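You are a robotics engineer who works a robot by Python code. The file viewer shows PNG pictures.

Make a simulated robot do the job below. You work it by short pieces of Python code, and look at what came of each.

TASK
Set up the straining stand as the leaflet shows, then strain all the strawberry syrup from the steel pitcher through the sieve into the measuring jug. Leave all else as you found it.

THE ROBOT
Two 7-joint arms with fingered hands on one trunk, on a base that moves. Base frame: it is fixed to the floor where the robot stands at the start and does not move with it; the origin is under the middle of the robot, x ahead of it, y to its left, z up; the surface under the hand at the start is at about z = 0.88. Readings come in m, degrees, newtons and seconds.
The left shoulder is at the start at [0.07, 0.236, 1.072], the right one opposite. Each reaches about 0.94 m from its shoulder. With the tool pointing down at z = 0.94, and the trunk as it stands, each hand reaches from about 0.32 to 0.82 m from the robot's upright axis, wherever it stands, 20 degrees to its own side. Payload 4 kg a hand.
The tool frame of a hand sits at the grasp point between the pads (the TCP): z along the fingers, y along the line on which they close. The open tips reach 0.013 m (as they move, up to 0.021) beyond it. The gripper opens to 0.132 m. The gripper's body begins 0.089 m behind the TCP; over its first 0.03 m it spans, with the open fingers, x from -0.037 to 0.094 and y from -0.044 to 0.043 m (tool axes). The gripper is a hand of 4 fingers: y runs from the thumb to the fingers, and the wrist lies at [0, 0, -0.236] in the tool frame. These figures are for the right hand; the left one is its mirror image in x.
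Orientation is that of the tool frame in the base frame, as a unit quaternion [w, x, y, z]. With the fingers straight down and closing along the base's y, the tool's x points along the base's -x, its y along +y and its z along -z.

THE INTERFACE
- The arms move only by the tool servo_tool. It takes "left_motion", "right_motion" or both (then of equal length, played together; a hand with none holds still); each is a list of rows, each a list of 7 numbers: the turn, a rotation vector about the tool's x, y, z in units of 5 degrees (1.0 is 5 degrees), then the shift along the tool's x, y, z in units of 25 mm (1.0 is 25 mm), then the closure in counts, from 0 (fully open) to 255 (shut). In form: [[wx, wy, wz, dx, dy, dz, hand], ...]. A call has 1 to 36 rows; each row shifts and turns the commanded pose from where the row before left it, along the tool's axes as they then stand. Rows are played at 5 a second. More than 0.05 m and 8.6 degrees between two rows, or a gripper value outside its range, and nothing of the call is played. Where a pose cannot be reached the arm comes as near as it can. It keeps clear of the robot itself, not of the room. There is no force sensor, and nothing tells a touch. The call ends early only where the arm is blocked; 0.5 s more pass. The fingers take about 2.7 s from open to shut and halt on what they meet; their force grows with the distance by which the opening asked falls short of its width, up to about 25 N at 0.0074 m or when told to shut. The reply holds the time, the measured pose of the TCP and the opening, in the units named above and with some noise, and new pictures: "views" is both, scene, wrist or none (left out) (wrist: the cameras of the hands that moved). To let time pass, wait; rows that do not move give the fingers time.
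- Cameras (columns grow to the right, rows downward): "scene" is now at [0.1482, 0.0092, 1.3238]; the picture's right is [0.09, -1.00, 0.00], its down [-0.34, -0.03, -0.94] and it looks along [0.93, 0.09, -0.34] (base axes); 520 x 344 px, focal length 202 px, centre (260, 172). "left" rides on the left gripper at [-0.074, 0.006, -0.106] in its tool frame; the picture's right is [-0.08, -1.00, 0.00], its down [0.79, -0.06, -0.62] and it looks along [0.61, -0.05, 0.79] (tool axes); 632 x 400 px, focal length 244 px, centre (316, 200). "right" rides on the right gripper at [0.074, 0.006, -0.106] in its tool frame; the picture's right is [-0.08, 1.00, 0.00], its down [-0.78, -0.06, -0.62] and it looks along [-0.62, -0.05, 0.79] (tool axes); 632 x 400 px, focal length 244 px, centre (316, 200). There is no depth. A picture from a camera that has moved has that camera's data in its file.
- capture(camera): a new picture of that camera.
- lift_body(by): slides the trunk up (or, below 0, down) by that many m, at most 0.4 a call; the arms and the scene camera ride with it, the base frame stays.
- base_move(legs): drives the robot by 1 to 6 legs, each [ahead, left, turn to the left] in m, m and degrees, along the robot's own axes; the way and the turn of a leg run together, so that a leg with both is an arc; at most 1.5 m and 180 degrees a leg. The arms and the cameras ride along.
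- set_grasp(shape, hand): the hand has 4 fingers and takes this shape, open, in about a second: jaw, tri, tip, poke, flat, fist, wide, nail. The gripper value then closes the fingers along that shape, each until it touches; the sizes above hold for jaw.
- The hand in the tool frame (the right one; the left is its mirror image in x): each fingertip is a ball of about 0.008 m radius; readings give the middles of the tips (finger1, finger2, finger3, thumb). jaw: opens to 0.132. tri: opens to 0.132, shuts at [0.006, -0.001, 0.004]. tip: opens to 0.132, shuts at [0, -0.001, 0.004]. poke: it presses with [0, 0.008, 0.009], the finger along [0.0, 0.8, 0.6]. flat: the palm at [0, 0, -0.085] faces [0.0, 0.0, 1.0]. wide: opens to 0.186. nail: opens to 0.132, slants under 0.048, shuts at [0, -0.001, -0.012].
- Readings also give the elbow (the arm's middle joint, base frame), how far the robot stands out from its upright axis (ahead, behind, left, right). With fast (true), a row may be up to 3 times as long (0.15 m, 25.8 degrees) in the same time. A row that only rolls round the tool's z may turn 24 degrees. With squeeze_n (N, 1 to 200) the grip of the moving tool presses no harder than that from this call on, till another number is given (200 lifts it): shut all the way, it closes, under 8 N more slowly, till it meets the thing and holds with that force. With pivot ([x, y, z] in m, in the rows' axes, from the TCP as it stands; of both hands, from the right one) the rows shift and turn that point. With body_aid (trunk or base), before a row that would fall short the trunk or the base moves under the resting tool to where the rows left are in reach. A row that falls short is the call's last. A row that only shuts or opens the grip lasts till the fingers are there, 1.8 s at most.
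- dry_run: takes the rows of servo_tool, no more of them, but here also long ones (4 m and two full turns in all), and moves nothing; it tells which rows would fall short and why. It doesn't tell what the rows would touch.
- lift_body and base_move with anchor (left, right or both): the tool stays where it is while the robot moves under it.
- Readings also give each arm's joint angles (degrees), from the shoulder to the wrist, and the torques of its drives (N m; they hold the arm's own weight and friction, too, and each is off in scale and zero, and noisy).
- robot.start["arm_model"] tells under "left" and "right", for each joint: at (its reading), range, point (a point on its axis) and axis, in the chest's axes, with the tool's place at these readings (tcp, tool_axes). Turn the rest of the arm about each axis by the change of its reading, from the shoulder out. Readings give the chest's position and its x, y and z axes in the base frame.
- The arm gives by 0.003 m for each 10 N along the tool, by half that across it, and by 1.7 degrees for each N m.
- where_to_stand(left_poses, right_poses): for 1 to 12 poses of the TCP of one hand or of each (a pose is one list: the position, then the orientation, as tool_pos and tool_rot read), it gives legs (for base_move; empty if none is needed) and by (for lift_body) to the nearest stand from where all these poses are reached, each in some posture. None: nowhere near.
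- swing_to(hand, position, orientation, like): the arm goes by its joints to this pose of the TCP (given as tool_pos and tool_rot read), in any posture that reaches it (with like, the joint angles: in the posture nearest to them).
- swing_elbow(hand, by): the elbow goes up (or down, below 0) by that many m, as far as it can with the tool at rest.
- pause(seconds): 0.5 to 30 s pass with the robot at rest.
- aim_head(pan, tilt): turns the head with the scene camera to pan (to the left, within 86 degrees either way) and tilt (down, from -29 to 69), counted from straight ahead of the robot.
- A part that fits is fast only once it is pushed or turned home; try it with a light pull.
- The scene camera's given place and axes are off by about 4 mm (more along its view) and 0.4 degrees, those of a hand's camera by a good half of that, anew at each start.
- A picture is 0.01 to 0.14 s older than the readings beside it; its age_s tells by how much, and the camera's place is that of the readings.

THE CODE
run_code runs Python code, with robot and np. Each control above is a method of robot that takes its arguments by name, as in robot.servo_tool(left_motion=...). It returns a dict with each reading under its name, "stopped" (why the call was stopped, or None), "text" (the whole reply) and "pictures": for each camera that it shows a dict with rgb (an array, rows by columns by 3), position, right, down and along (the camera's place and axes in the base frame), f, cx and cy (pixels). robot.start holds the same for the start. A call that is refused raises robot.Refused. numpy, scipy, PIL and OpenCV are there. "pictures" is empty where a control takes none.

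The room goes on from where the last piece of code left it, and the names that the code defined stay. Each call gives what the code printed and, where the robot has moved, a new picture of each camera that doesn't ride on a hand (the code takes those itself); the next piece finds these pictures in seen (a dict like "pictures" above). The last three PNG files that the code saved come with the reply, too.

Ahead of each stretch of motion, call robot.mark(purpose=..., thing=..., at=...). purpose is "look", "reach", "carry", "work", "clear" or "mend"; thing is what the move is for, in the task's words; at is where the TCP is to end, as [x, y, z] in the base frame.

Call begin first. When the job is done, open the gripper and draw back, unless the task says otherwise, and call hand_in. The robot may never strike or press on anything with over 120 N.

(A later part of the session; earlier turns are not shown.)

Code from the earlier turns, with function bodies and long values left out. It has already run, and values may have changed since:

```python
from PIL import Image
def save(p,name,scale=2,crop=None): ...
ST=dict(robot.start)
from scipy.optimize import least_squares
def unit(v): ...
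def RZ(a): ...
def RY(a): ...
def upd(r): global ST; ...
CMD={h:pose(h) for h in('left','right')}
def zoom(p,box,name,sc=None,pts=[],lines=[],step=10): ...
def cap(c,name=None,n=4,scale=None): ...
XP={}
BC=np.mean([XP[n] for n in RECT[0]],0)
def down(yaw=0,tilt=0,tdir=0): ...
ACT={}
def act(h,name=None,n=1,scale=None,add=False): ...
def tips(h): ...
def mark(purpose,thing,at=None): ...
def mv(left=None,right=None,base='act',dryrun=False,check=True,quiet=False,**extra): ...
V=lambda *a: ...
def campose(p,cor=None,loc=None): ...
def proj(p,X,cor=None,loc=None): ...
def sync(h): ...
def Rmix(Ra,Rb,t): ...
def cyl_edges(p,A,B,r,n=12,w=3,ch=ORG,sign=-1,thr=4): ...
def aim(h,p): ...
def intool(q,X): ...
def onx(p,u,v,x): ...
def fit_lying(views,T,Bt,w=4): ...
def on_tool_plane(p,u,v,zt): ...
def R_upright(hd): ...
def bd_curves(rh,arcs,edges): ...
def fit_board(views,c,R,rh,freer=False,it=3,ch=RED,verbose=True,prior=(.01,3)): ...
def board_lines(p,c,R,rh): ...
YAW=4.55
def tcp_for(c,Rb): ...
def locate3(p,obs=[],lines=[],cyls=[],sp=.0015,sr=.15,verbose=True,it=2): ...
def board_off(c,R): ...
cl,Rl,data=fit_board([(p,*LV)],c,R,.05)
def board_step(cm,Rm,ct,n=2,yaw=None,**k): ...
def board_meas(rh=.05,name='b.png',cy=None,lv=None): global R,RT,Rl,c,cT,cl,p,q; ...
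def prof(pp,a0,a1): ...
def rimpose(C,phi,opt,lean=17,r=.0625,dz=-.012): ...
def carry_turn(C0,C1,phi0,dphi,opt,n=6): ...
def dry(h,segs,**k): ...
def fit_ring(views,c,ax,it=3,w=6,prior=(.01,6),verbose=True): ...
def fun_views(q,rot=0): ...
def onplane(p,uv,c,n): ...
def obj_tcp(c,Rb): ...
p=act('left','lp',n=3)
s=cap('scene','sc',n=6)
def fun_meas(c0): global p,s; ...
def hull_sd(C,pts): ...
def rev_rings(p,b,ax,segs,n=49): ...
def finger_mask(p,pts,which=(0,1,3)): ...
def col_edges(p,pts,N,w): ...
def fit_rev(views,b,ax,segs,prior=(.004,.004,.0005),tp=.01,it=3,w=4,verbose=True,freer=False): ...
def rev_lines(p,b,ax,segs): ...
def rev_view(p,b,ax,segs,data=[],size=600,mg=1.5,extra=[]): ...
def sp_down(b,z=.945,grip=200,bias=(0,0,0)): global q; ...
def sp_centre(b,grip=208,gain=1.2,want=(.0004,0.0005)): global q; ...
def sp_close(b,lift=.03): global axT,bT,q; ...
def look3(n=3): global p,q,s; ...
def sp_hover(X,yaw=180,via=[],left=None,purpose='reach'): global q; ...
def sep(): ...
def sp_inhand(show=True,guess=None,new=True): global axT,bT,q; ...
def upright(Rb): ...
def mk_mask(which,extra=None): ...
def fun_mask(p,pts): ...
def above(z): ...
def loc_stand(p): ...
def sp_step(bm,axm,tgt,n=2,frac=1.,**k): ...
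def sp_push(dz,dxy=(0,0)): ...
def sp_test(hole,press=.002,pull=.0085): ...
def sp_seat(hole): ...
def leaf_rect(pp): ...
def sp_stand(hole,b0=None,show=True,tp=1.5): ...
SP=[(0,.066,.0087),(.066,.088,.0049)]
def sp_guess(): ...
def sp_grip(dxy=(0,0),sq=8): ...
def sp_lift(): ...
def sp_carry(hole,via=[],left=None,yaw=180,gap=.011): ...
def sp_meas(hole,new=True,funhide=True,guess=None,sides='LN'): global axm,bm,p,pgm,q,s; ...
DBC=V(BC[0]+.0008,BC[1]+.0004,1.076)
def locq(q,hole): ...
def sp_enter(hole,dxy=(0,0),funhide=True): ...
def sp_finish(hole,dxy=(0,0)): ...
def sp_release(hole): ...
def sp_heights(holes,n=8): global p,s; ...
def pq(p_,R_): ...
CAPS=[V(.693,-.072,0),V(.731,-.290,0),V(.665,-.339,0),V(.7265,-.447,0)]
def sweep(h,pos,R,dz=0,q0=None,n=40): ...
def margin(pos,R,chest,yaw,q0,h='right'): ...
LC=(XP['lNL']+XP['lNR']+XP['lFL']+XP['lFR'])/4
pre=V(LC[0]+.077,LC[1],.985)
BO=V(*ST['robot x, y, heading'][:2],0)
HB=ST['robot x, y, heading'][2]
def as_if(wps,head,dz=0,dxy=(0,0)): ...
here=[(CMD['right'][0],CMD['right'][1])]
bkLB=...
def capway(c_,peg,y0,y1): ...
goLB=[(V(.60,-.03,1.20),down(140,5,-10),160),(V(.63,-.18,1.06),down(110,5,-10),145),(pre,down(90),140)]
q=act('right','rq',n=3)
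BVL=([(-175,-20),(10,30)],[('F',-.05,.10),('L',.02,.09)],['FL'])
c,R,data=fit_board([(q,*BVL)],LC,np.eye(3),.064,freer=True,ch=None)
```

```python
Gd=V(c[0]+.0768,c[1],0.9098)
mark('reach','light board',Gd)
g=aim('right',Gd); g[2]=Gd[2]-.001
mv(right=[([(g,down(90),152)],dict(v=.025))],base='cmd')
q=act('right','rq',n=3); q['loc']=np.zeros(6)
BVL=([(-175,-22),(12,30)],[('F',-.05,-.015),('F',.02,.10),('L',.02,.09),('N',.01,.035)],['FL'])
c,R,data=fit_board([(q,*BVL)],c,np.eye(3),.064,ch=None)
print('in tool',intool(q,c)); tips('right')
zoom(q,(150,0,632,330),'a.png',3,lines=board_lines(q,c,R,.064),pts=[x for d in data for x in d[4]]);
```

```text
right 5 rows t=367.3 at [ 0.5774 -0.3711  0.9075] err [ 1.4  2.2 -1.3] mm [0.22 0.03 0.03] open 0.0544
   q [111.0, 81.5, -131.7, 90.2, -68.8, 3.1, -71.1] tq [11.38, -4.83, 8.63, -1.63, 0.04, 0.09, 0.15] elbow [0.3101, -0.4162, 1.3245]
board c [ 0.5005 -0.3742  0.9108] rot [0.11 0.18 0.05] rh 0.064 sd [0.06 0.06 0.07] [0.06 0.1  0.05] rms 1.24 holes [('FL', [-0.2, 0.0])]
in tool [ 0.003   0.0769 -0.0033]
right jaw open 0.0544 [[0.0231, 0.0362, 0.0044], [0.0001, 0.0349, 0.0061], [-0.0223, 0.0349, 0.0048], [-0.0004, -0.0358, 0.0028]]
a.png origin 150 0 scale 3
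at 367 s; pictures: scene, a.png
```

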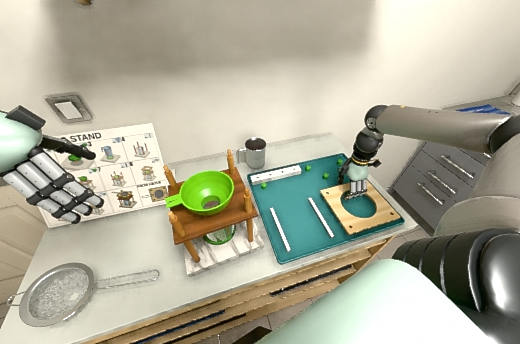

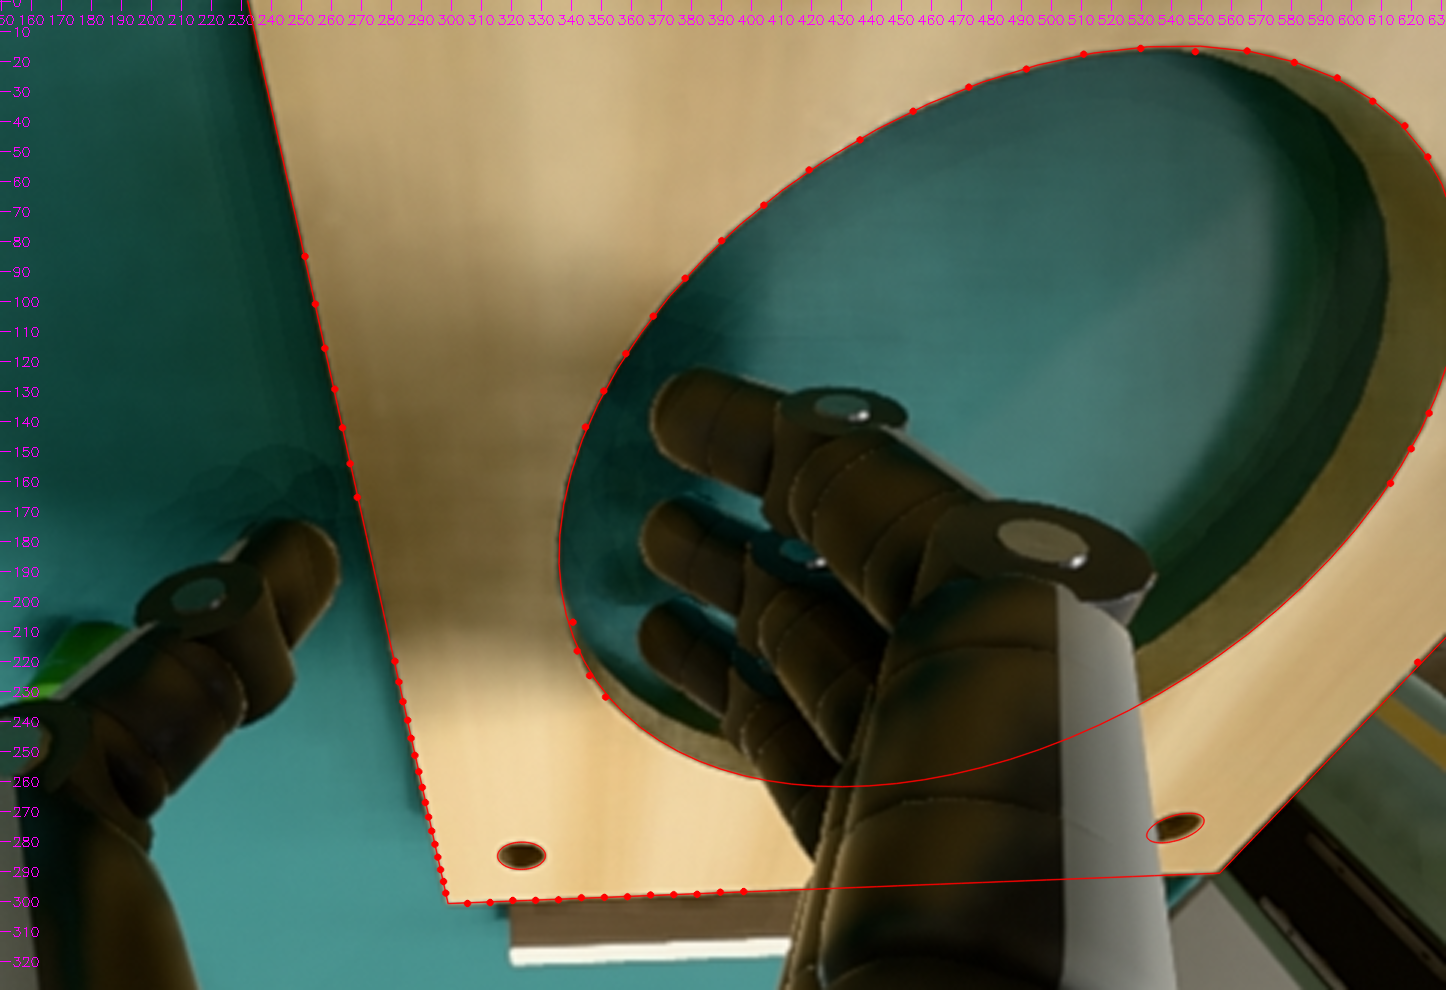

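```python
p0=CMD['right'][0]
mv(right=[([(p0+[0,-.0028,.0026],None,164)],dict(n=2))],base='cmd')
q=act('right','rq',n=2); q['loc']=np.zeros(6)
c,R,data=fit_board([(q,*BVL)],c,R,.064,ch=None); cT=intool(q,c); print('in tool',cT)
if -.002<cT[2]<.0008:
    mv(right=[255,255],base='cmd',squeeze_n=25); tips('right')
    mark('carry','light board',CMD['right'][0]+[0,0,.04])
    q=act('right','rq',n=2); q['loc']=np.zeros(6)
    c,R,data=fit_board([(q,*BVL)],c,R,.064,ch=None); cT=intool(q,c); RT=ACT['right'][1].T@R; print('in tool',cT)
    mv(right=[([(CMD['right'][0]+[0,0,.036],)],dict(n=4))],base='cmd'); tips('right')
    q=act('right','rq',n=3); q['loc']=np.zeros(6); tp,tR=ACT['right']
    c,R,data=fit_board([(q,*BVL)],tp+tR@cT+[0,0,-.004],RY(-3)@tR@RT,.064,ch=None,it=4); cT=intool(q,c); RT=tR.T@R; print('in tool',cT)
zoom(q,(150,0,632,330),'a.png',3,lines=board_lines(q,c,R,.064),pts=[x for d in data for x in d[4]]);
```

```text
right 2 rows t=368.2 at [ 0.5761 -0.3757  0.909 ] err [ 0.1  0.4 -2.4] mm [ 0.32 -0.08  0.04] open 0.0467
   q [111.4, 82.1, -131.4, 89.9, -69.5, 3.0, -71.9] tq [11.25, -4.91, 8.97, -1.79, 0.06, 0.03, 0.12] elbow [0.3082, -0.4176, 1.3225]
board c [ 0.4999 -0.3749  0.9098] rot [ 0.09 -0.15  0.02] rh 0.064 sd [0.05 0.06 0.08] [0.06 0.07 0.05] rms 0.98 holes [('FL', [-0.1, 0.1])]
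in tool [-0.0009  0.0761 -0.0009]
right 2 rows t=369.7 at [ 0.5758 -0.3757  0.909 ] err [-0.1  0.4 -2.4] mm [ 0.3  -0.04  0.01] open 0.0306
   q [111.4, 82.0, -131.4, 89.9, -69.5, 3.0, -71.9] tq [11.76, -5.15, 9.13, -1.95, 0.13, 0.0, 0.02] elbow [0.3082, -0.4176, 1.3225]
right jaw open 0.0306 [[0.0229, 0.022, 0.0046], [0.0002, 0.017, 0.0063], [-0.0233, 0.0214, 0.0052], [-0.0003, -0.0287, 0.0038]]
board c [ 0.5006 -0.3749  0.9098] rot [ 0.12 -0.16  0.05] rh 0.064 sd [0.05 0.06 0.08] [0.06 0.07 0.05] rms 1.02 holes [('FL', [-0.1, 0.1])]
in tool [-0.0008  0.0752 -0.0008]
right 4 rows t=370.8 at [ 0.5786 -0.3779  0.948 ] err [ 2.7 -1.8  0.6] mm [ 0.29 -0.22  0.03] open 0.0295
   q [115.4, 83.9, -127.7, 91.1, -77.0, 2.4, -72.7] tq [11.35, -5.85, 9.76, -1.4, -0.02, 0.14, 0.02] elbow [0.3011, -0.4217, 1.3255]
right jaw open 0.0295 [[0.0231, 0.0212, 0.0054], [0.0004, 0.0161, 0.0049], [-0.0231, 0.0203, 0.0056], [-0.0006, -0.0263, 0.0034]]
board c [ 0.5022 -0.3775  0.9453] rot [-0.32 -3.18  0.35] rh 0.064 sd [0.06 0.07 0.08] [0.07 0.05 0.05] rms 1.08 holes [('FL', [-0.0, 0.1])]
in tool [-0.0004  0.0764  0.0024]
a.png origin 150 0 scale 3
at 371 s; pictures: scene, a.png
```

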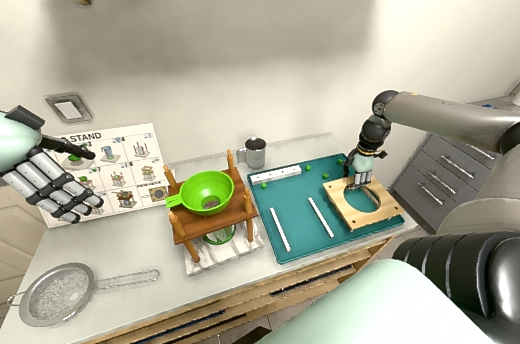

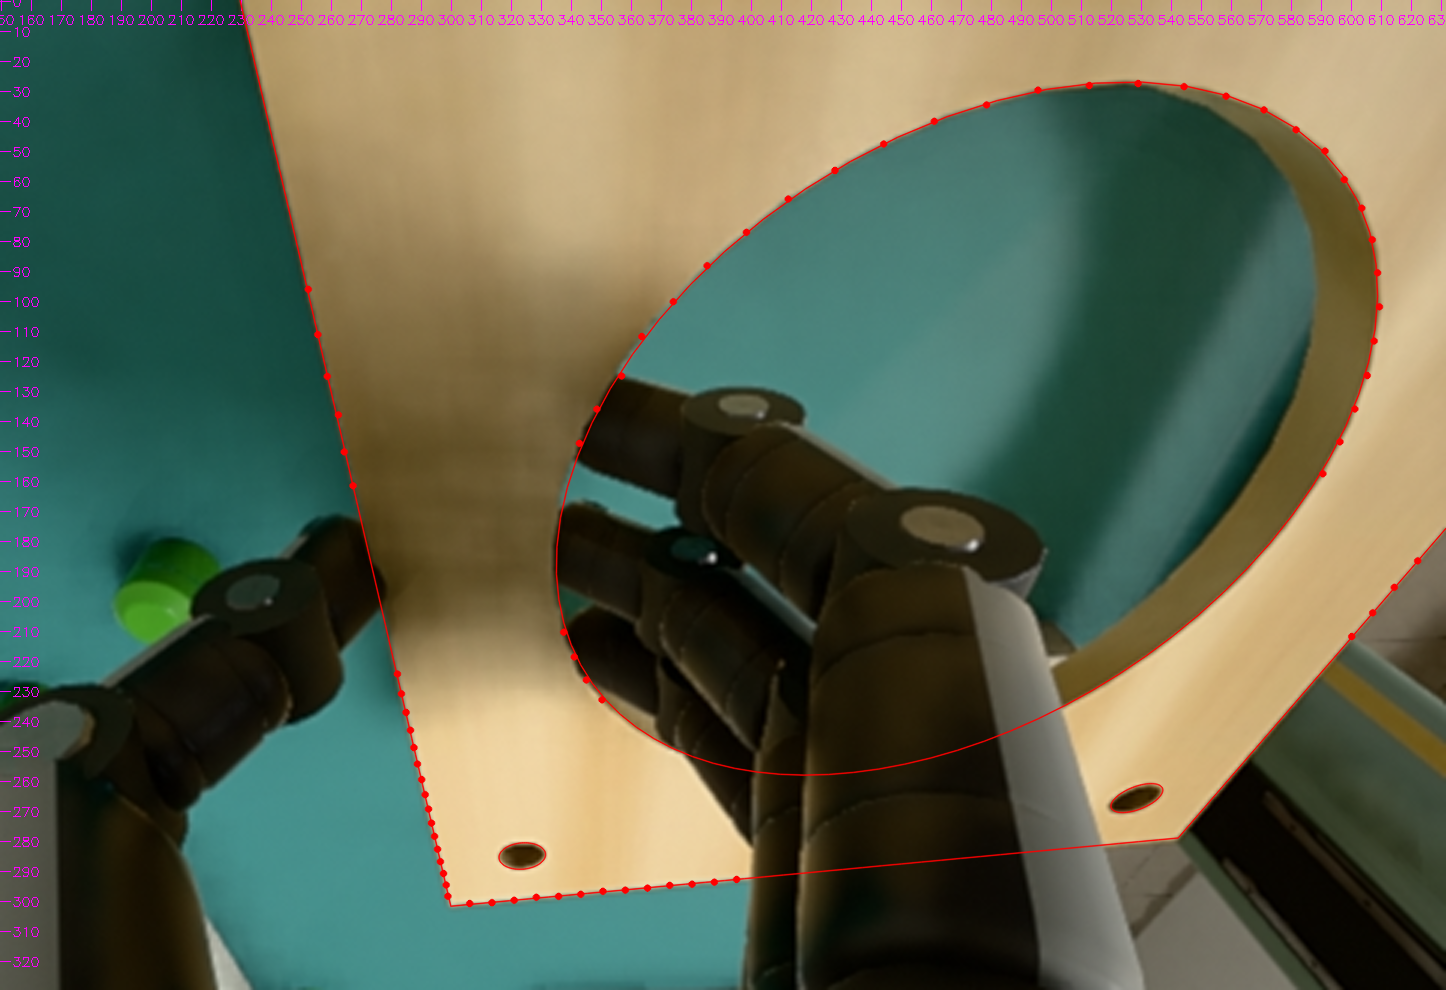

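```python
tg,tRg=tcp_for(V(BC[0],BC[1],1.1848),RZ(YAW))
bk=[(V(.60,-.33,.975),),(V(.66,-.21,1.05),down(90,2,0)),(V(.68,-.135,1.215),down(92,3,0)),(V(.635,.10,1.215),Rmix(down(94.5),tRg,.6)),(tg+[0,0,0],tRg)]
mark('carry','light board',tg)
mv(right=[(bk,dict(v=.03,rad=.04))],base='cmd'); robot.pause(seconds=.5)
BV=BVL; LV=([(80,200)],[('L',-.09,.09),('R',-.09,.0)],['FL','NL','FR','NR'])
CY2=[(XP['bFL'],.92,1.04,.0087),(XP['bNL'],.92,1.04,.0087),(XP['bFL'],1.085,1.135,.0087),(XP['bNL'],1.085,1.135,.0087)]
def board_meas(rh=.064,name='b.png'):
    global c,R,cT,RT,cl,Rl,q,p
    q=act('right','rq',n=3); q['loc']=np.zeros(6); tp,tR=ACT['right']; tips('right')
    c,R,data=fit_board([(q,*BV)],tp+tR@cT,tR@RT,rh,ch=None); cT=intool(q,c); RT=tR.T@R; print('in tool',cT)
    p=act('left','lp',n=4); p['loc']=np.zeros(6); locate3(p,[],[('L',-.1,.1)],CY2)
    cl,Rl,data=fit_board([(p,*LV)],c,R,rh,ch=None); board_off(cl,Rl); print('right cam:'); board_off(c,R)
    L=[]
    for k in('bFL','bNL'): L+=rev_lines(p,V(*XP[k][:2],1.076),V(0,0,1),SP)
    u=proj(p,cl); zoom(p,(u[0]-115,u[1]-125,u[0]+125,u[1]+45),name,6,lines=L+board_lines(p,cl,Rl,rh));
SP=[(0,.067,.0088),(.067,.089,.0049)]
board_meas(); save(p,'a.png',2)
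```

```text
right 25 rows t=377.0 at [0.6296 0.1425 1.1846] err [2.7 1.2 1.4] mm [0.3  0.09 0.17] open 0.0293
   q [130.2, 12.6, -122.4, 84.6, -72.3, 43.8, -16.6] tq [22.38, 1.48, 7.02, -8.19, 0.03, 0.26, 0.03] elbow [0.4537, -0.0962, 1.527]
right jaw open 0.0293 [[0.0231, 0.0212, 0.0054], [0.0004, 0.0161, 0.0049], [-0.0231, 0.0203, 0.0056], [-0.0006, -0.0263, 0.0034]]
board c [0.5534 0.1372 1.1853] rot [ 0.31 -0.51  4.75] rh 0.064 sd [0.05 0.06 0.07] [0.06 0.05 0.05] rms 1.27 holes [('FL', [-0.1, 0.1])]
in tool [-0.0004  0.0763  0.0034]
left loc [ 1.8 -1.5  1.7] [ 0.18  0.08 -0.13] bias -0.1 sd [0.86 0.7  1.38] [0.13 0.06 0.18] rms 0.92
board c [0.553  0.1355 1.1832] rot [ 0.2  -0.25  4.63] rh 0.064 sd [0.12 0.39 0.2 ] [0.05 0.09 0.11] rms 0.94 holes [('FL', [0.1, -0.1]), ('NL', [0.0, -0.1]), ('FR', [-0.2, 0.0]), ('NR', [0.1, 0.2])]
   FL [   2.3   -0.5 1173.8]
   NL [   2.3   -0.8 1173.1]
   FR [   2.6   -0.5 1173.2]
   NR [   2.5   -0.7 1172.5]
right cam:
   FL [   2.6    1.3 1176.4]
   NL [   2.6    0.8 1175. ]
   FR [   3.2    1.4 1175.6]
   NR [   3.2    0.9 1174.2]
b.png origin 183 101 scale 6
at 378 s; pictures: scene, b.png, a.png
```

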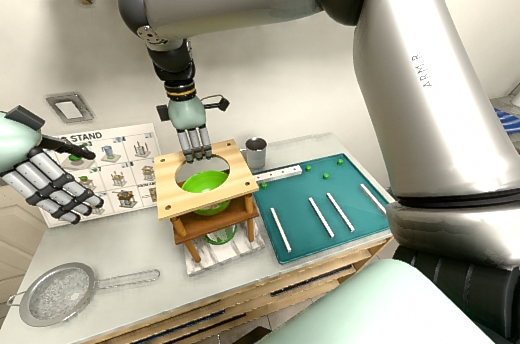

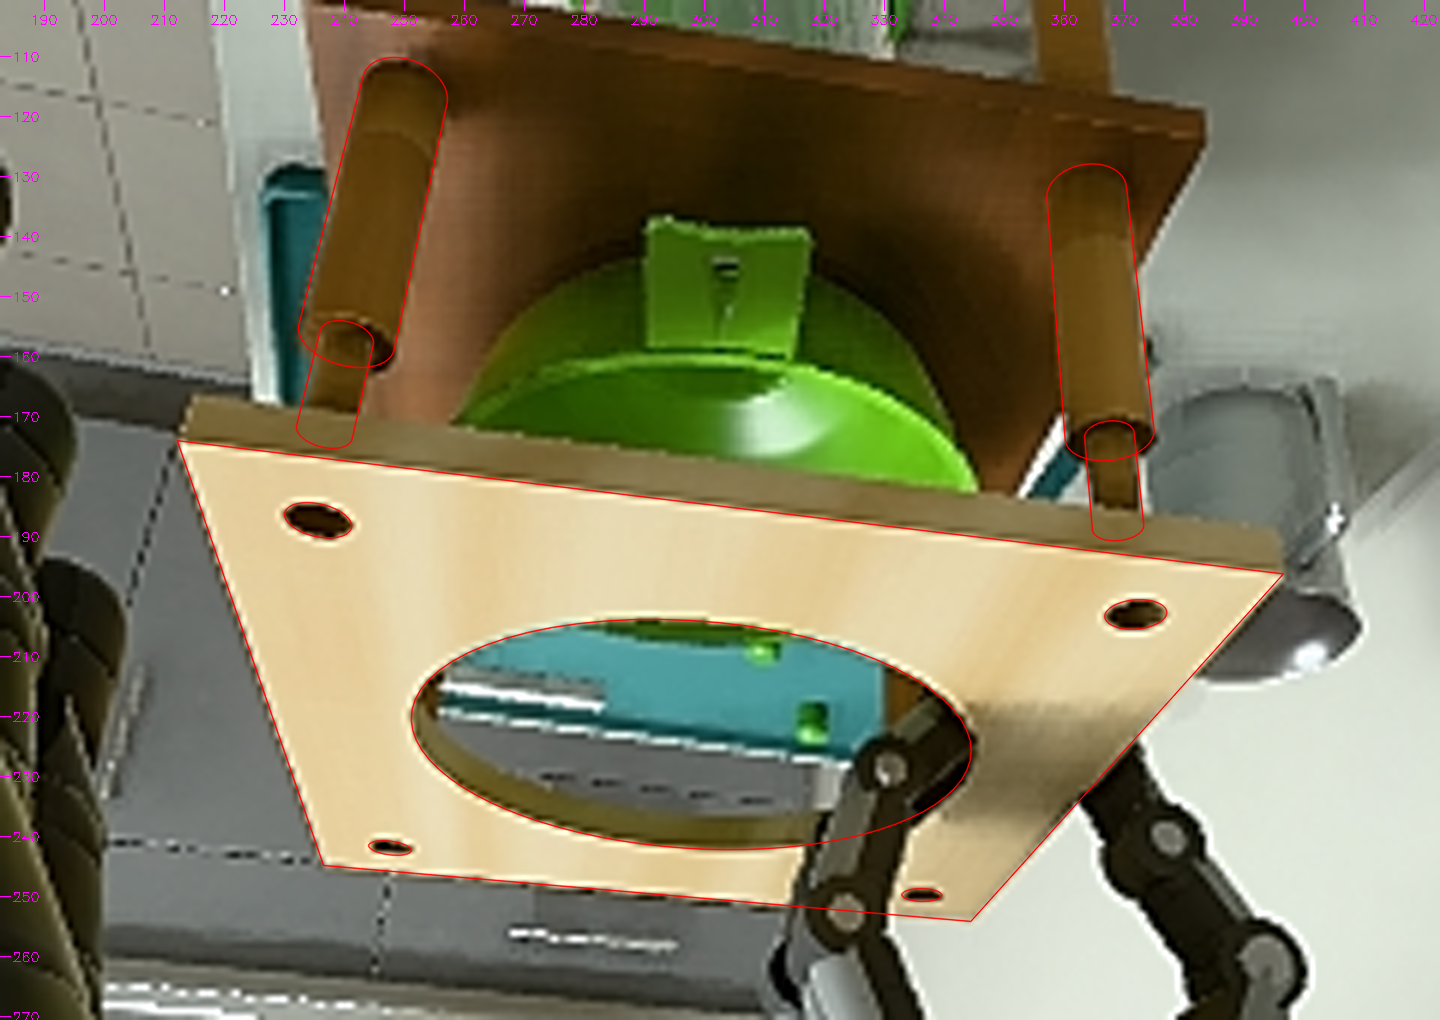

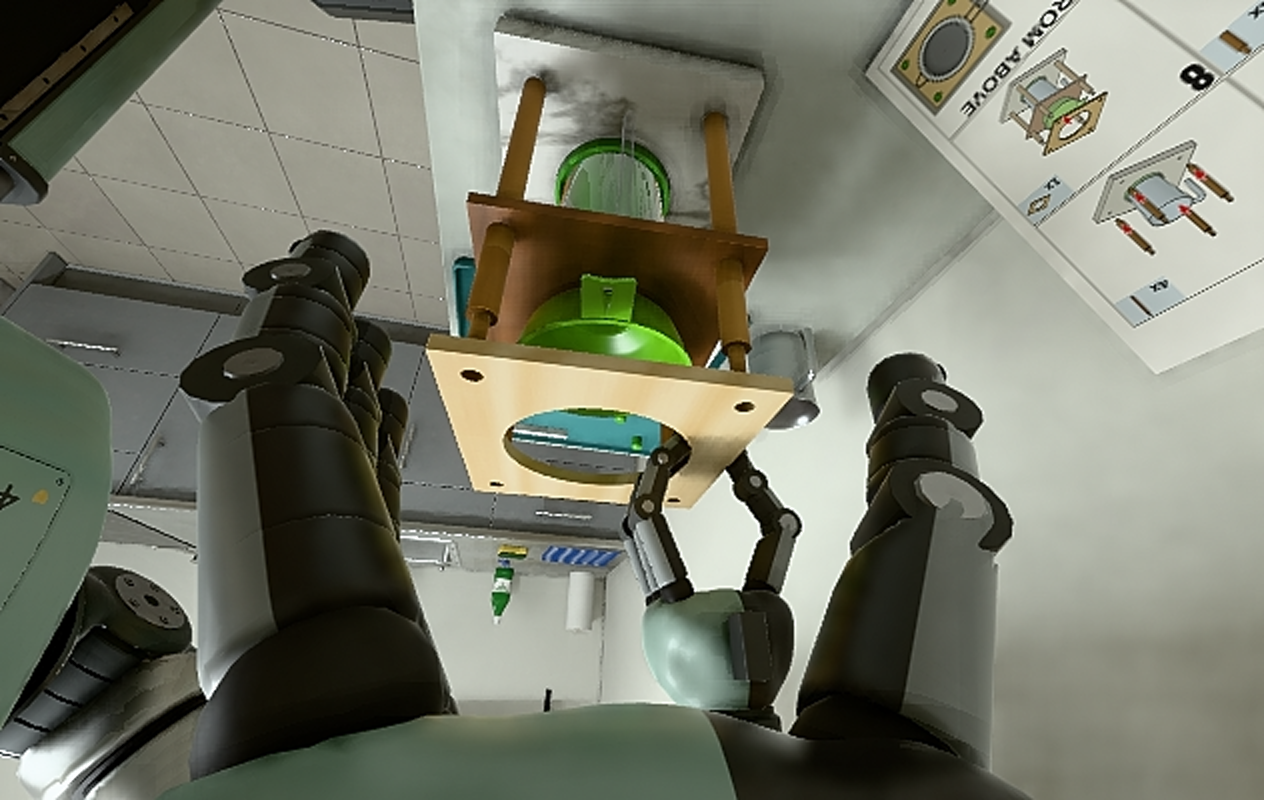

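```python
def loc_lines(p,segs,cyls=[],sp=.002,sr=.15,verbose=True,it=3,w=3):
    """segs: 3D line pieces (A,B); cyls: (xy,z0,z1,r,sigma_m)"""
    for i in range(it):
        ld=[];cd=[]
        for A_,B_ in segs:
            u0,u1=proj(p,A_),proj(p,B_); n=max(4,int(np.linalg.norm(u1-u0)/1.5)); pts=u0+np.linspace(0,1,n)[:,None]*(u1-u0); t=unit(u1-u0)
            E,ok=col_edges(p,pts,np.tile([t[1],-t[0]],(n,1)),w if i==0 else 1.5)
            if ok.sum()>2: ld.append((E[ok],A_,B_))
        for X,z0,z1,r,sg in cyls:
            a_,b_=V(X[0],X[1],z0),V(X[0],X[1],z1)
            pts=cyl_edges(p,a_,b_,r,n=max(4,int(abs(z1-z0)/.004)),w=2.5 if i==0 else 1.5,ch=None,sign=0)
            if pts: cd.append((np.array(pts),a_,r,p['f']/np.linalg.norm((a_+b_)/2-campose(p)[0]),sg))
        def f(x):
            l=x[:6]; r=list(l[:3]/sp)+list(l[3:]/np.radians(sr))+[x[6]/.4]
            for E,A_,B_ in ld:
                u0,u1=proj(p,A_,None,l),proj(p,B_,None,l); t=unit(u1-u0); e=E-u0; r+=list((t[0]*e[:,1]-t[1]*e[:,0])/.2/np.sqrt(max(1,len(E)/3)))
            o,M=campose(p,None,l)
            for pts,a_,rr,sc,sg in cd:
                d=np.c_[(pts[:,0]+.5-p['cx'])/p['f'],(pts[:,1]+.5-p['cy'])/p['f'],np.ones(len(pts))]@M.T
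                nn=np.cross(d,[0,0,1]);nn/=np.linalg.norm(nn,axis=1)[:,None]
                r+=list(((np.abs(nn@(a_-o))-rr)*sc-x[6])/np.hypot(.15,sg*sc)/np.sqrt(max(1,len(pts)/2)))
            return np.array(r)
        s_=least_squares(f,np.r_[p.get('loc',np.zeros(6)),0],x_scale=np.r_[[1e-3]*6,1],loss='soft_l1',f_scale=.3); p['loc']=s_.x[:6]
    if verbose: print(p['cam'],'loc',(s_.x[:3]*1000).round(1),np.degrees(s_.x[3:6]).round(2),'line res',[round(float(np.median((lambda u0,u1:(lambda t,e:t[0]*e[:,1]-t[1]*e[:,0])(unit(u1-u0),E-u0))(proj(p,A_),proj(p,B_)))),2) for E,A_,B_ in ld])
    return ld
def edge3(C,hx,hy,nm,t0,t1,dz=0):
    Rb=RZ(YAW); f={'F':lambda t:V(hx,t,dz),'N':lambda t:V(-hx,t,dz),'L':lambda t:V(t,hy,dz),'R':lambda t:V(t,-hy,dz)}[nm]
    return (C+Rb@f(t0),C+Rb@f(t1))
DE=lambda nm,t0,t1,dz=0:edge3(DBC,.095,.105,nm,t0,t1,dz); ME=lambda nm,t0,t1,dz=0:edge3(V(BC[0],BC[1],.908),.105,.12,nm,t0,t1,dz)
LSEG=[ME('L',-.1,.1),ME('N',.03,.11),ME('F',.06,.11),DE('L',-.09,.09),DE('N',.04,.1),DE('F',.06,.1),DE('L',-.055,.055,-.01)]
LCY=[(XP[k],.92,1.035,.0088,.0002) for k in('bFL','bNL')]+[(XP[k],1.10,1.135,.0088,.0004) for k in('bFL','bNL')]
SSEG=[ME('N',-.11,.11),ME('L',-.1,-.03),ME('R',-.1,-.04),DE('N',-.1,.1),DE('L',-.09,-.05),DE('R',-.09,-.04)]
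SV=([],[('N',-.1,.1),('L',-.09,.09),('R',-.09,.09)],['FL','NL','FR','NR'])
def board_meas2(new=True):
    global c,R,cT,RT,cl,Rl,q,p,s,cs,Rs
    if new:
        q=act('right','rq',n=3); q['loc']=np.zeros(6); tp,tR=ACT['right']; tips('right')
        c,R,data=fit_board([(q,*BV)],tp+tR@cT,tR@RT,.064,ch=None); cT=intool(q,c); RT=tR.T@R; print('in tool',cT)
    p=act('left','lp',n=5); p['loc']=np.zeros(6); loc_lines(p,LSEG,LCY)
    cl,Rl,data=fit_board([(p,*LV)],c,R,.064,ch=None,prior=(.002,.2)); board_off(cl,Rl)
    s=cap('scene','sc',n=8); s['loc']=np.zeros(6); ld=loc_lines(s,SSEG,[],sp=.001,sr=.1,w=2)
    cs,Rs,data=fit_board([(s,*SV)],cl,Rl,.064,ch=None,prior=(.002,.2)); print('scene',((cs-BC)*1000).round(1))
    L=[]
    for k in('bFL','bNL'): L+=rev_lines(p,V(*XP[k][:2],1.076),V(0,0,1),SP)
    u=proj(p,cl); a1=zoom(p,(u[0]-105,u[1]-125,u[0]+115,u[1]+45),None,5,lines=L+board_lines(p,cl,Rl,.064)+[proj(p,np.array(x)) for x in LSEG])
    u=proj(s,cl); a2=zoom(s,(u[0]-55,u[1]-45,u[0]+65,u[1]+105),None,6,lines=board_lines(s,cs,Rs,.064)+[proj(s,np.array(x)) for x in SSEG])
    h=min(len(a1),len(a2)); Image.fromarray(np.hstack([a1[:h],a2[:h]])).save('b.png')
board_meas2(False)
```

```text
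left loc [1.2 0.8 0.9] [-0.09 -0.02 -0.11] line res [-0.01, -0.09, 0.12, -0.1, -0.0, -0.18, 0.2]
board c [0.5527 0.1372 1.1839] rot [-0.08 -0.4   4.7 ] rh 0.064 sd [0.13 0.38 0.19] [0.05 0.09 0.11] rms 0.96 holes [('FL', [0.1, -0.1]), ('NL', [-0.0, -0.2]), ('FR', [-0.1, 0.1]), ('NR', [0.1, 0.2])]
   FL [   1.9    1.2 1174.3]
   NL [   2.     0.8 1173.3]
   FR [   2.4    1.3 1174.6]
   NR [   2.4    0.9 1173.6]
scene loc [0.  0.3 0.7] [0.   0.02 0.02] line res [0.09, 0.0, -0.11, -0.02, 0.11, 0.09]
board c [0.5517 0.1369 1.1853] rot [ 0.12 -0.47  4.76] rh 0.064 sd [0.51 0.2  0.51] [0.23 0.15 0.12] rms 0.84 holes [('FL', [-0.1, 0.1]), ('NL', [0.0, 0.2]), ('FR', [-0.2, 0.0]), ('NR', [-0.1, 0.1])]
scene [  1.1   0.7 277.3]
at 378 s; pictures: b.png
```

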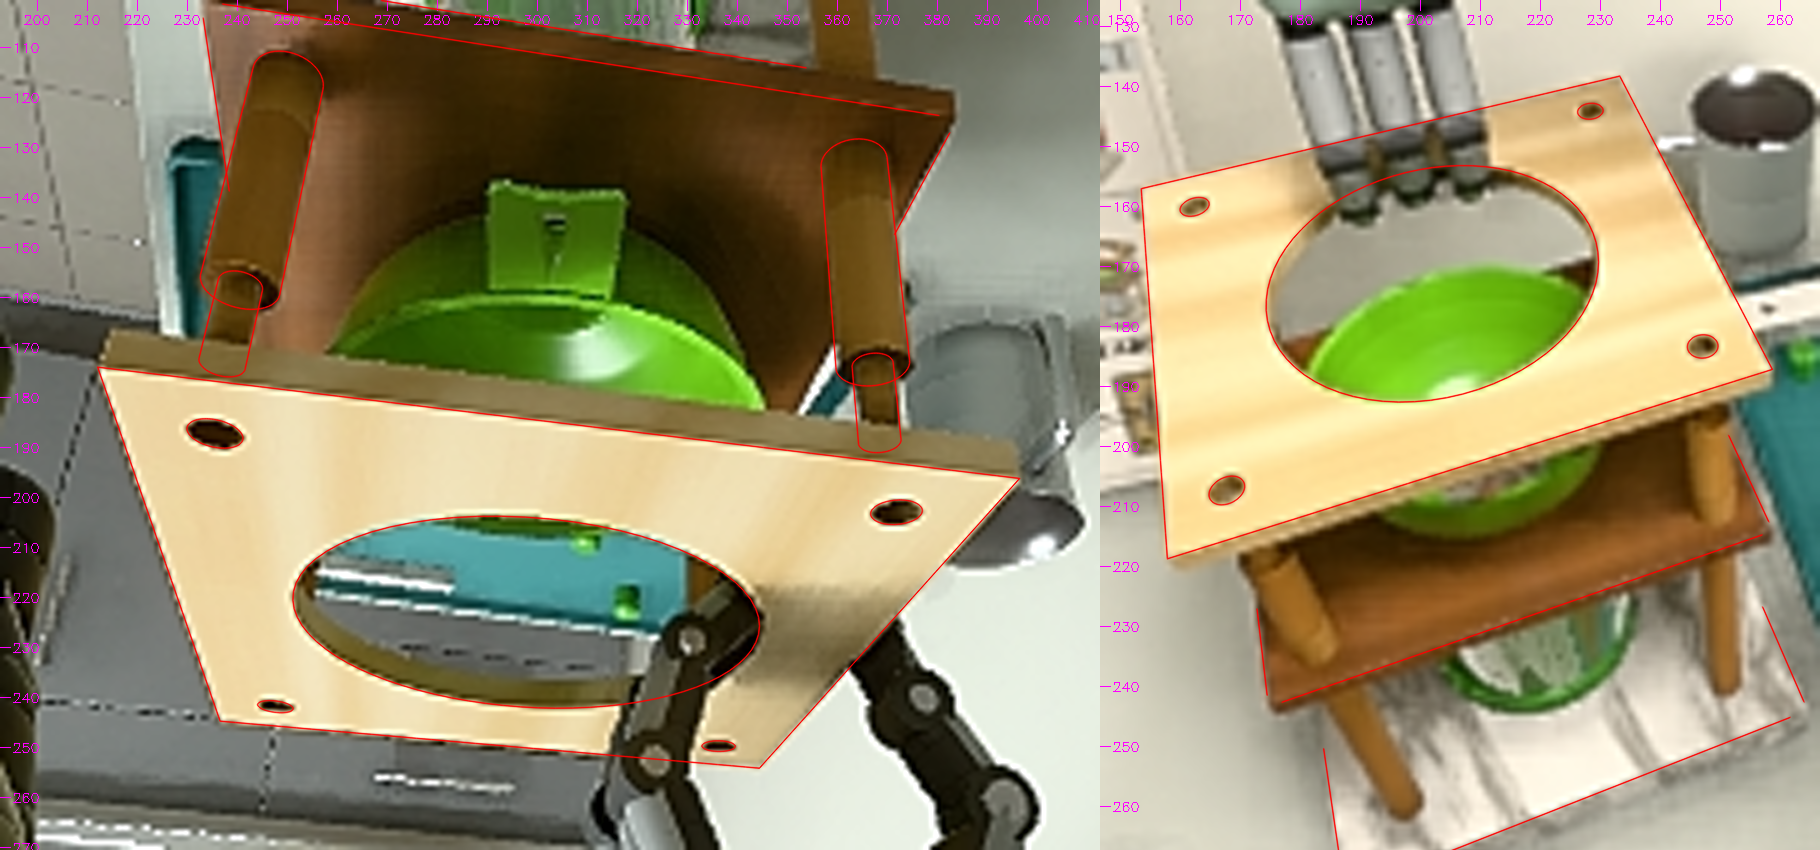

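```python
cm=cl.copy(); cm[1]=(cl[1]+cs[1])/2; cm[2]=(cl[2]+c[2])/2
board_step(cm,Rmix(Rl,R,.5),V(BC[0],BC[1],1.178))
board_meas2()
```

```text
shift [-2.1 -1.1 -7.2] turn [-0.13  0.45 -0.17]
right 2 rows t=378.2 at [0.626  0.1392 1.1751] err [ 1.2 -1.1 -0.9] mm [-0.19  0.09  0.38] open 0.0297
   q [129.6, 12.8, -122.4, 85.4, -72.2, 43.2, -16.1] tq [22.36, 1.17, 7.2, -7.86, 0.0, 0.36, 0.03] elbow [0.4551, -0.0959, 1.5215]
right jaw open 0.0297 [[0.0231, 0.0212, 0.0054], [0.0004, 0.0161, 0.0049], [-0.0231, 0.0203, 0.0056], [-0.0006, -0.0263, 0.0034]]
board c [0.5499 0.1339 1.1767] rot [0.01 0.16 4.61] rh 0.064 sd [0.05 0.06 0.08] [0.06 0.05 0.06] rms 1.22 holes [('FL', [-0.2, 0.1])]
in tool [-0.0006  0.0762  0.0032]
left loc [1.3 0.8 0.9] [-0.11 -0.01 -0.15] line res [-0.01, -0.09, 0.11, -0.1, 0.0, -0.21, 0.15]
board c [0.5502 0.1357 1.1771] rot [-0.2  0.2  4.5] rh 0.064 sd [0.1  0.33 0.18] [0.05 0.08 0.07] rms 0.81 holes [('FL', [0.0, -0.1]), ('NL', [-0.0, -0.0]), ('FR', [-0.0, 0.1]), ('NR', [-0.0, -0.0])]
   FL [  -0.4   -0.6 1166.5]
   NL [  -0.4   -0.5 1167.1]
   FR [  -0.5   -0.6 1167.1]
   NR [  -0.5   -0.5 1167.6]
scene loc [0.1 0.2 0.8] [-0.    0.04  0.02] line res [0.07, 0.01, -0.06, -0.07, -0.08, 0.13]
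board c [0.545  0.135  1.1784] rot [-0.23 -2.09  4.44] rh 0.064 sd [0.71 0.25 0.68] [0.2  0.31 0.15] rms 2.33 holes [('FL', [-0.4, 0.4]), ('NL', [0.3, 2.7]), ('FR', [0.1, 0.1]), ('NR', [0.6, 2.2])]
scene [ -5.6  -1.2 270.3]
at 378 s; pictures: scene, b.png
```

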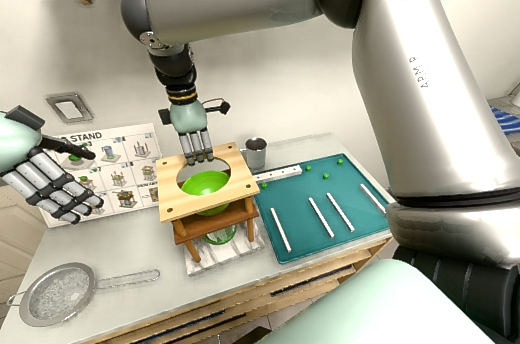

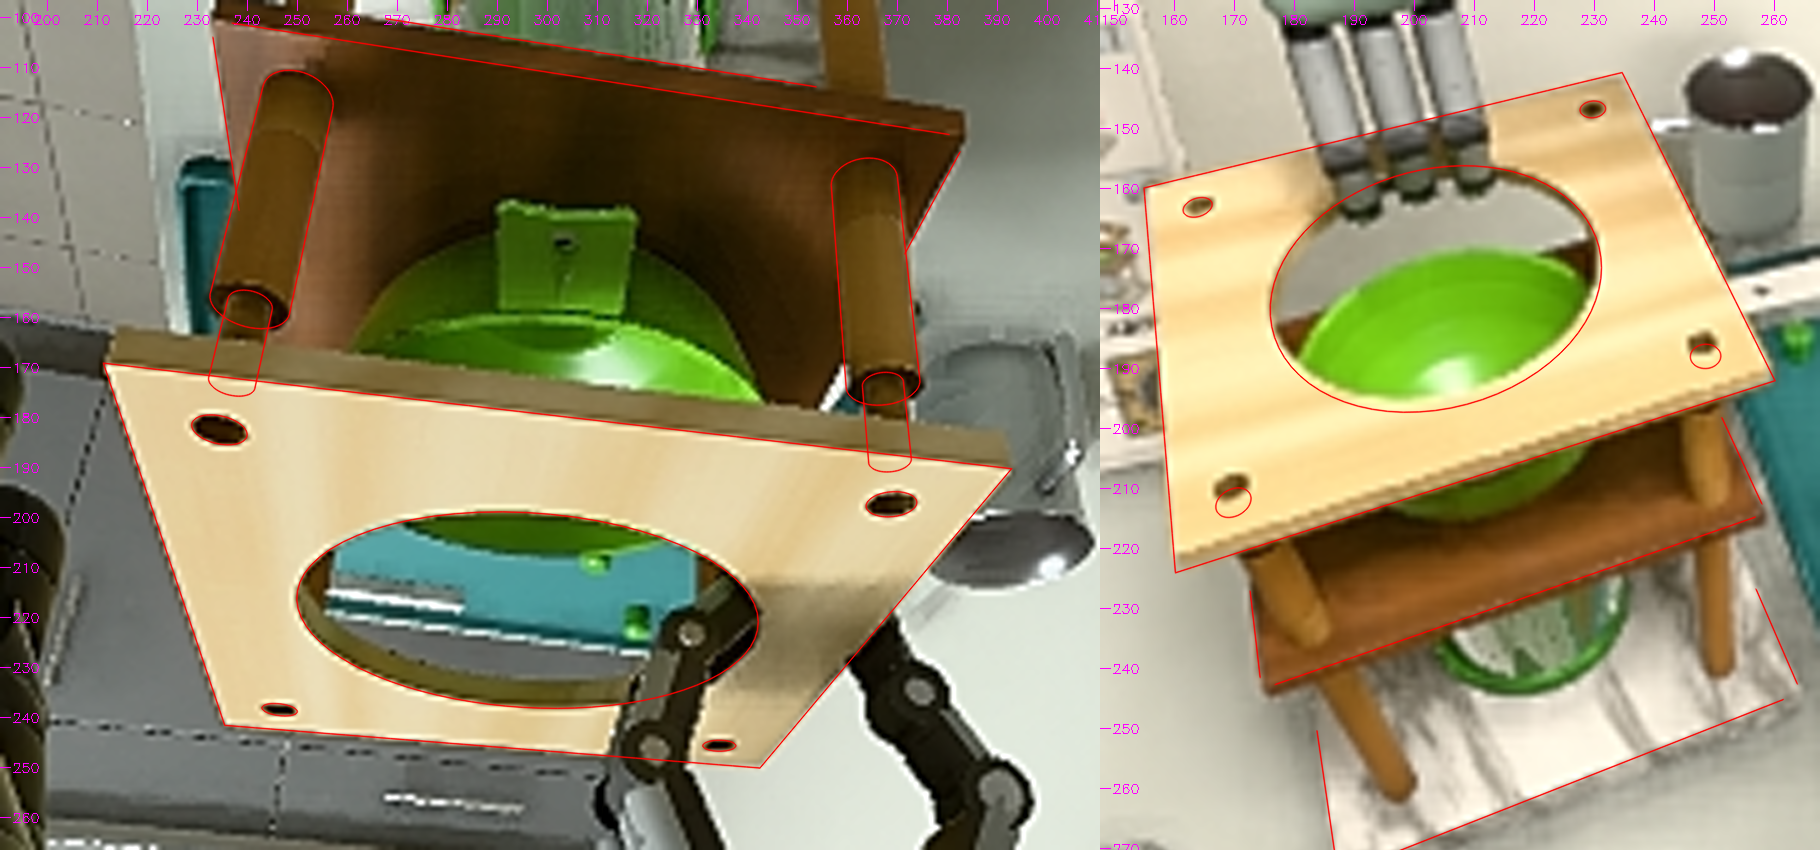

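```python
p0,R0_=CMD['right']
mv(right=[([(p0+[.0002,.0007,-.001],)],dict(n=1)),([(p0+[.0002,.0007,-.008],)],dict(n=3,ease=False))],base='cmd')
SV=([],[('L',-.09,.09),('R',-.09,.09)],['FL','NL','FR','NR'])
board_meas2()
u=proj(p,cl); zoom(p,(u[0]-105,u[1]-75,u[0]+115,u[1]+45),'a.png',7);
```

```text
right 4 rows t=379.3 at [0.6264 0.14   1.1678] err [ 1.5 -1.  -0.2] mm [-0.15  0.08  0.27] open 0.0297
   q [128.8, 12.9, -122.2, 85.7, -71.8, 42.4, -15.6] tq [22.25, 1.63, 7.4, -7.2, 0.1, 0.18, 0.04] elbow [0.4561, -0.0971, 1.5178]
right jaw open 0.0297 [[0.0231, 0.0212, 0.0054], [0.0004, 0.0161, 0.0049], [-0.0234, 0.0197, 0.0041], [-0.0006, -0.0263, 0.0034]]
board c [0.5505 0.135  1.1695] rot [0.17 0.32 4.45] rh 0.064 sd [0.05 0.06 0.08] [0.06 0.06 0.05] rms 1.31 holes [('FL', [-0.2, -0.4])]
in tool [-0.0007  0.0761  0.0029]
left loc [1.2 1.1 0.9] [-0.13 -0.02 -0.14] line res [-0.02, -0.1, 0.09, -0.1, 0.0, -0.2, 0.19]
board c [0.5504 0.1363 1.1698] rot [-0.21  0.37  4.47] rh 0.064 sd [0.13 0.35 0.2 ] [0.05 0.09 0.1 ] rms 0.95 holes [('FL', [-0.0, -0.6]), ('NL', [0.0, -0.3]), ('FR', [0.1, -0.0]), ('NR', [-0.1, -0.1])]
   FL [  -0.2    0.  1159. ]
   NL [  -0.2    0.2 1160. ]
   FR [  -0.4    0.  1159.6]
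   NR [  -0.4    0.2 1160.6]
scene loc [0.  0.2 0.9] [-0.    0.03  0.02] line res [0.07, 0.02, -0.06, -0.07, 0.03, 0.03]
board c [0.5505 0.1362 1.1714] rot [0.05 0.37 4.49] rh 0.064 sd [0.59 0.21 0.53] [0.24 0.15 0.13] rms 0.76 holes [('FL', [0.1, -0.0]), ('NL', [0.1, 0.1]), ('FR', [-0.2, 0.0]), ('NR', [-0.1, -0.1])]
scene [ -0.1   0.  263.3]
a.png origin 192 142 scale 7
at 379 s; pictures: scene, b.png, a.png
```

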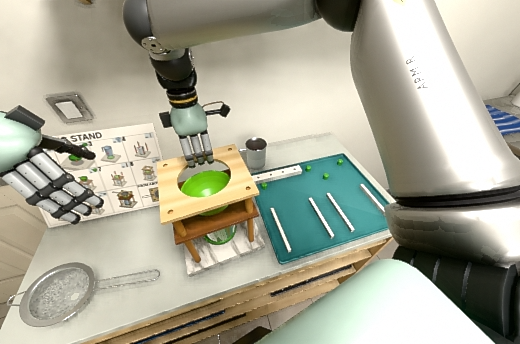

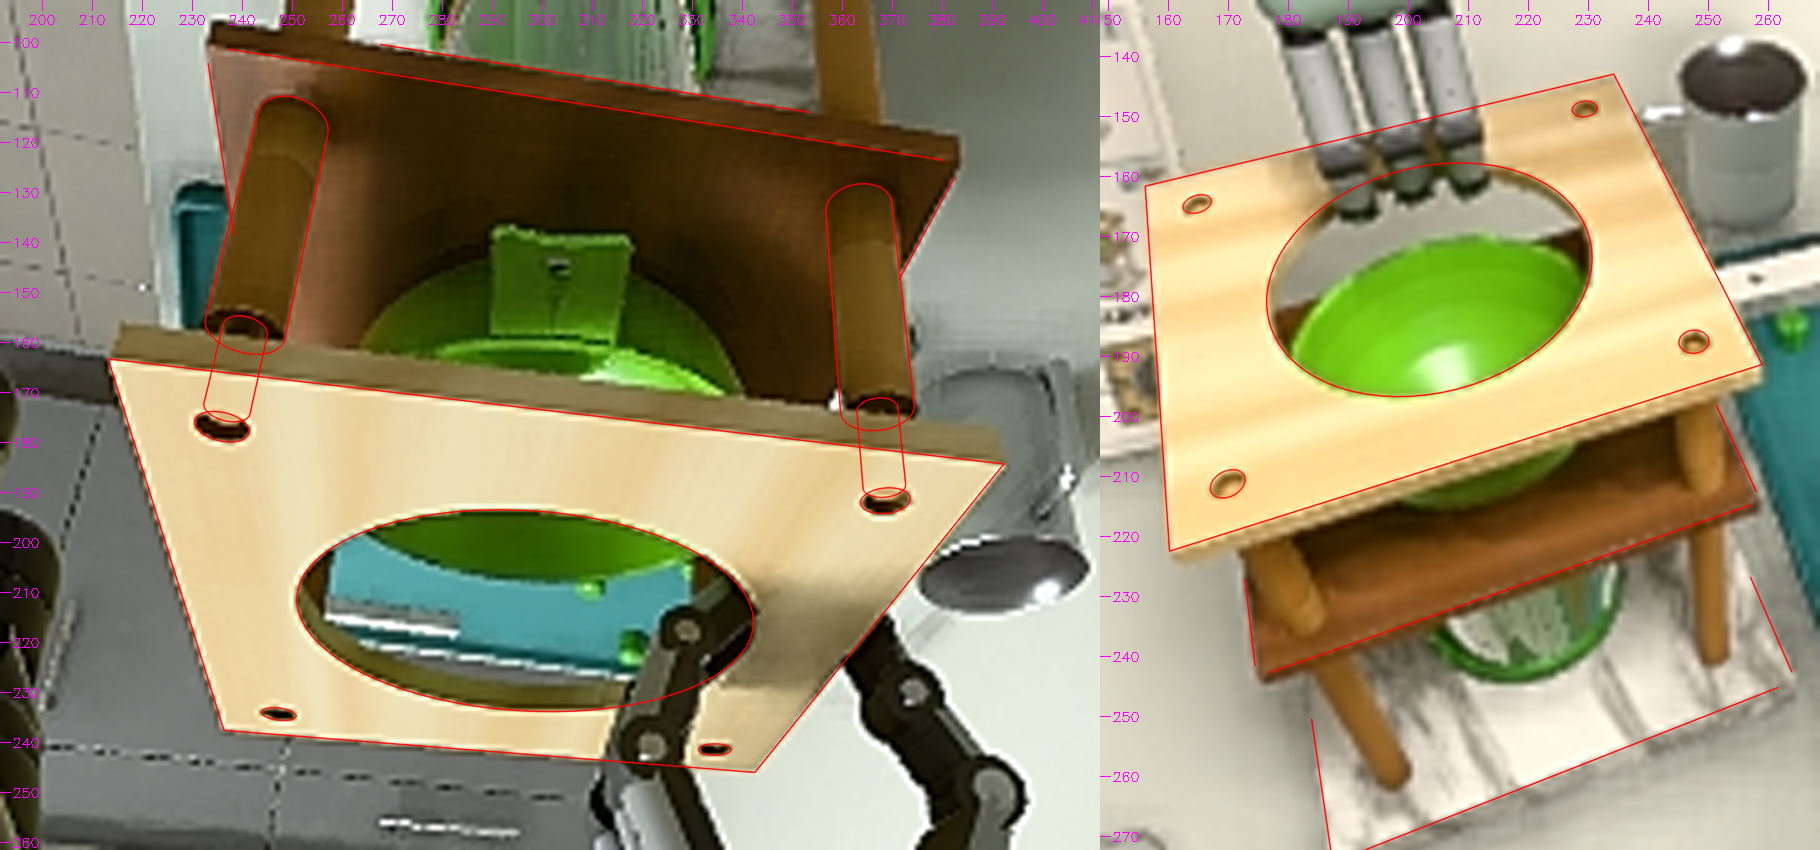

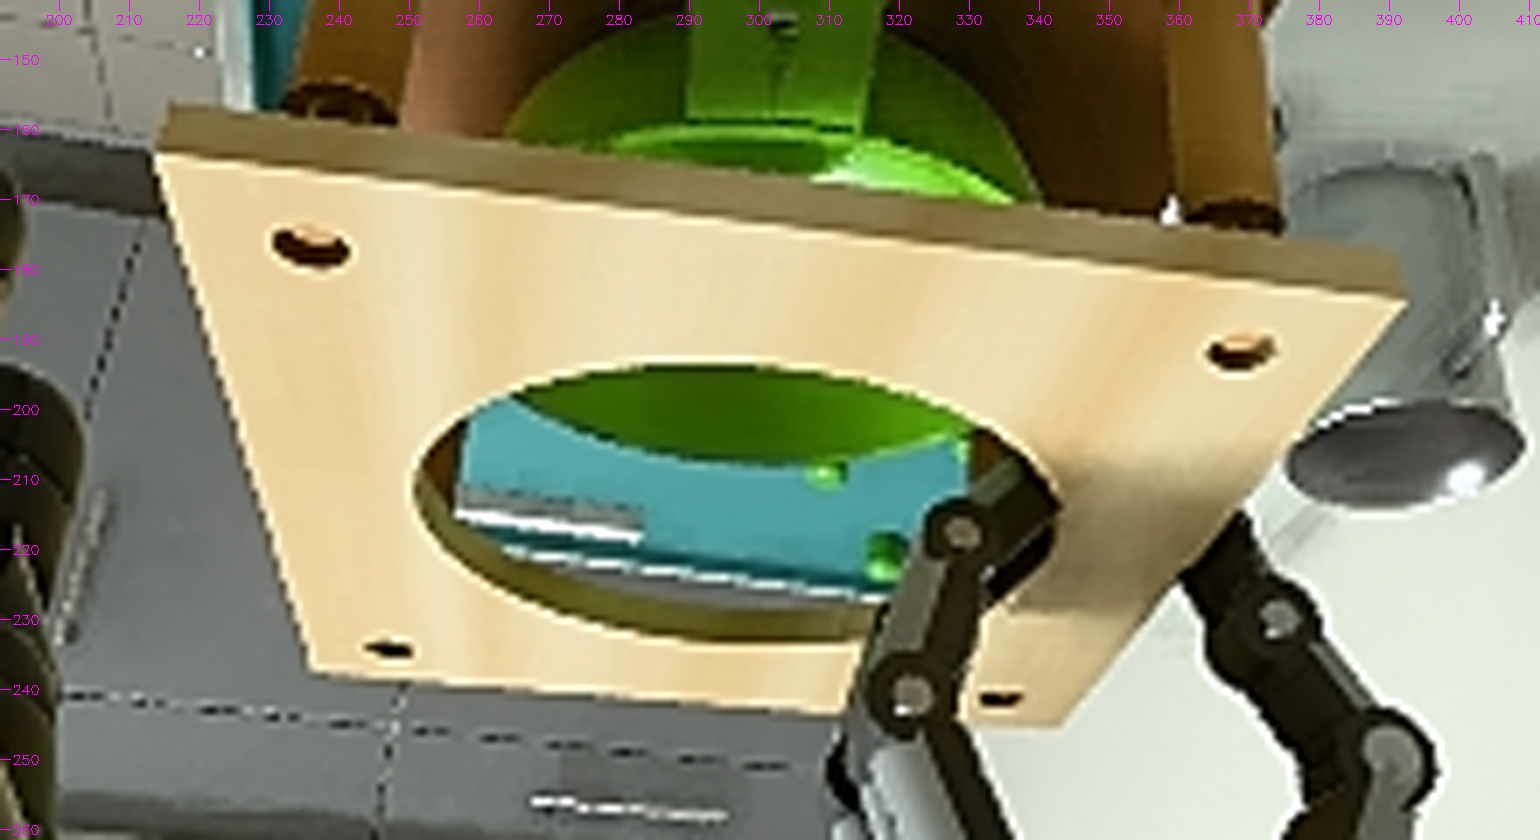

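```python
import inspect
p0,R0_=CMD['right']
print(ST['right_joint torques'])
mv(right=[([(p0+[0,0,-0.0165],R0_)],dict(n=4))],base='cmd')
look3()
r_=board_meas2()
print(r_)
save(p,'l.png',2); save(q,'r.png',2); save(s,'s.png',3)
```

```text
[22.25, 1.63, 7.4, -7.2, 0.1, 0.18, 0.04]
right 4 rows t=380.4 at [0.6256 0.1396 1.1533] err [ 0.6 -1.4  1.8] mm [-0.14 -0.03  0.25] open 0.0298
   q [127.2, 13.5, -121.9, 86.9, -70.8, 40.4, -14.2] tq [21.15, 0.77, 6.92, -6.65, 0.06, 0.35, 0.03] elbow [0.4598, -0.0982, 1.5102]
right jaw open 0.0298 [[0.0231, 0.0212, 0.0054], [0.0004, 0.0161, 0.0049], [-0.0234, 0.0197, 0.0041], [-0.0006, -0.0263, 0.0034]]
board c [0.5496 0.1346 1.1548] rot [0.04 0.11 4.46] rh 0.064 sd [0.05 0.06 0.07] [0.06 0.05 0.05] rms 4.19 holes [('FL', [3.3, -4.0])]
in tool [-0.0007  0.076   0.003 ]
left loc [1.6 0.7 1.1] [-0.07  0.02 -0.13] line res [-0.0, -0.1, 0.1, -0.1, 0.01, -0.19, 0.2]
board c [0.5497 0.1398 1.1562] rot [0.1  0.13 4.43] rh 0.064 sd [0.2  0.54 0.33] [0.07 0.11 0.11] rms 4.41 holes [('FL', [-0.0, -1.6]), ('NL', [-0.2, -2.4]), ('FR', [-0.1, -2.0]), ('NR', [-2.8, -3.7])]
   FL [  -0.8    3.5 1146.1]
   NL [  -0.8    3.8 1146.5]
   FR [  -1.1    3.5 1145.8]
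   NR [  -1.2    3.8 1146.2]
scene loc [0.1 0.2 1.4] [0.01 0.05 0.02] line res [0.09, -0.0, -0.03, -0.16, 0.0, 0.06]
board c [0.5498 0.1368 1.156 ] rot [0.11 0.09 4.5 ] rh 0.064 sd [0.65 0.16 0.54] [0.2  0.2  0.12] rms 1.73 holes [('FL', [-0.0, 0.5]), ('NL', [1.3, -1.0]), ('FR', [0.0, 1.2]), ('NR', [-0.0, -0.0])]
scene [ -0.8   0.6 247.9]
None
at 380 s; pictures: scene, l.png, r.png, s.png
```

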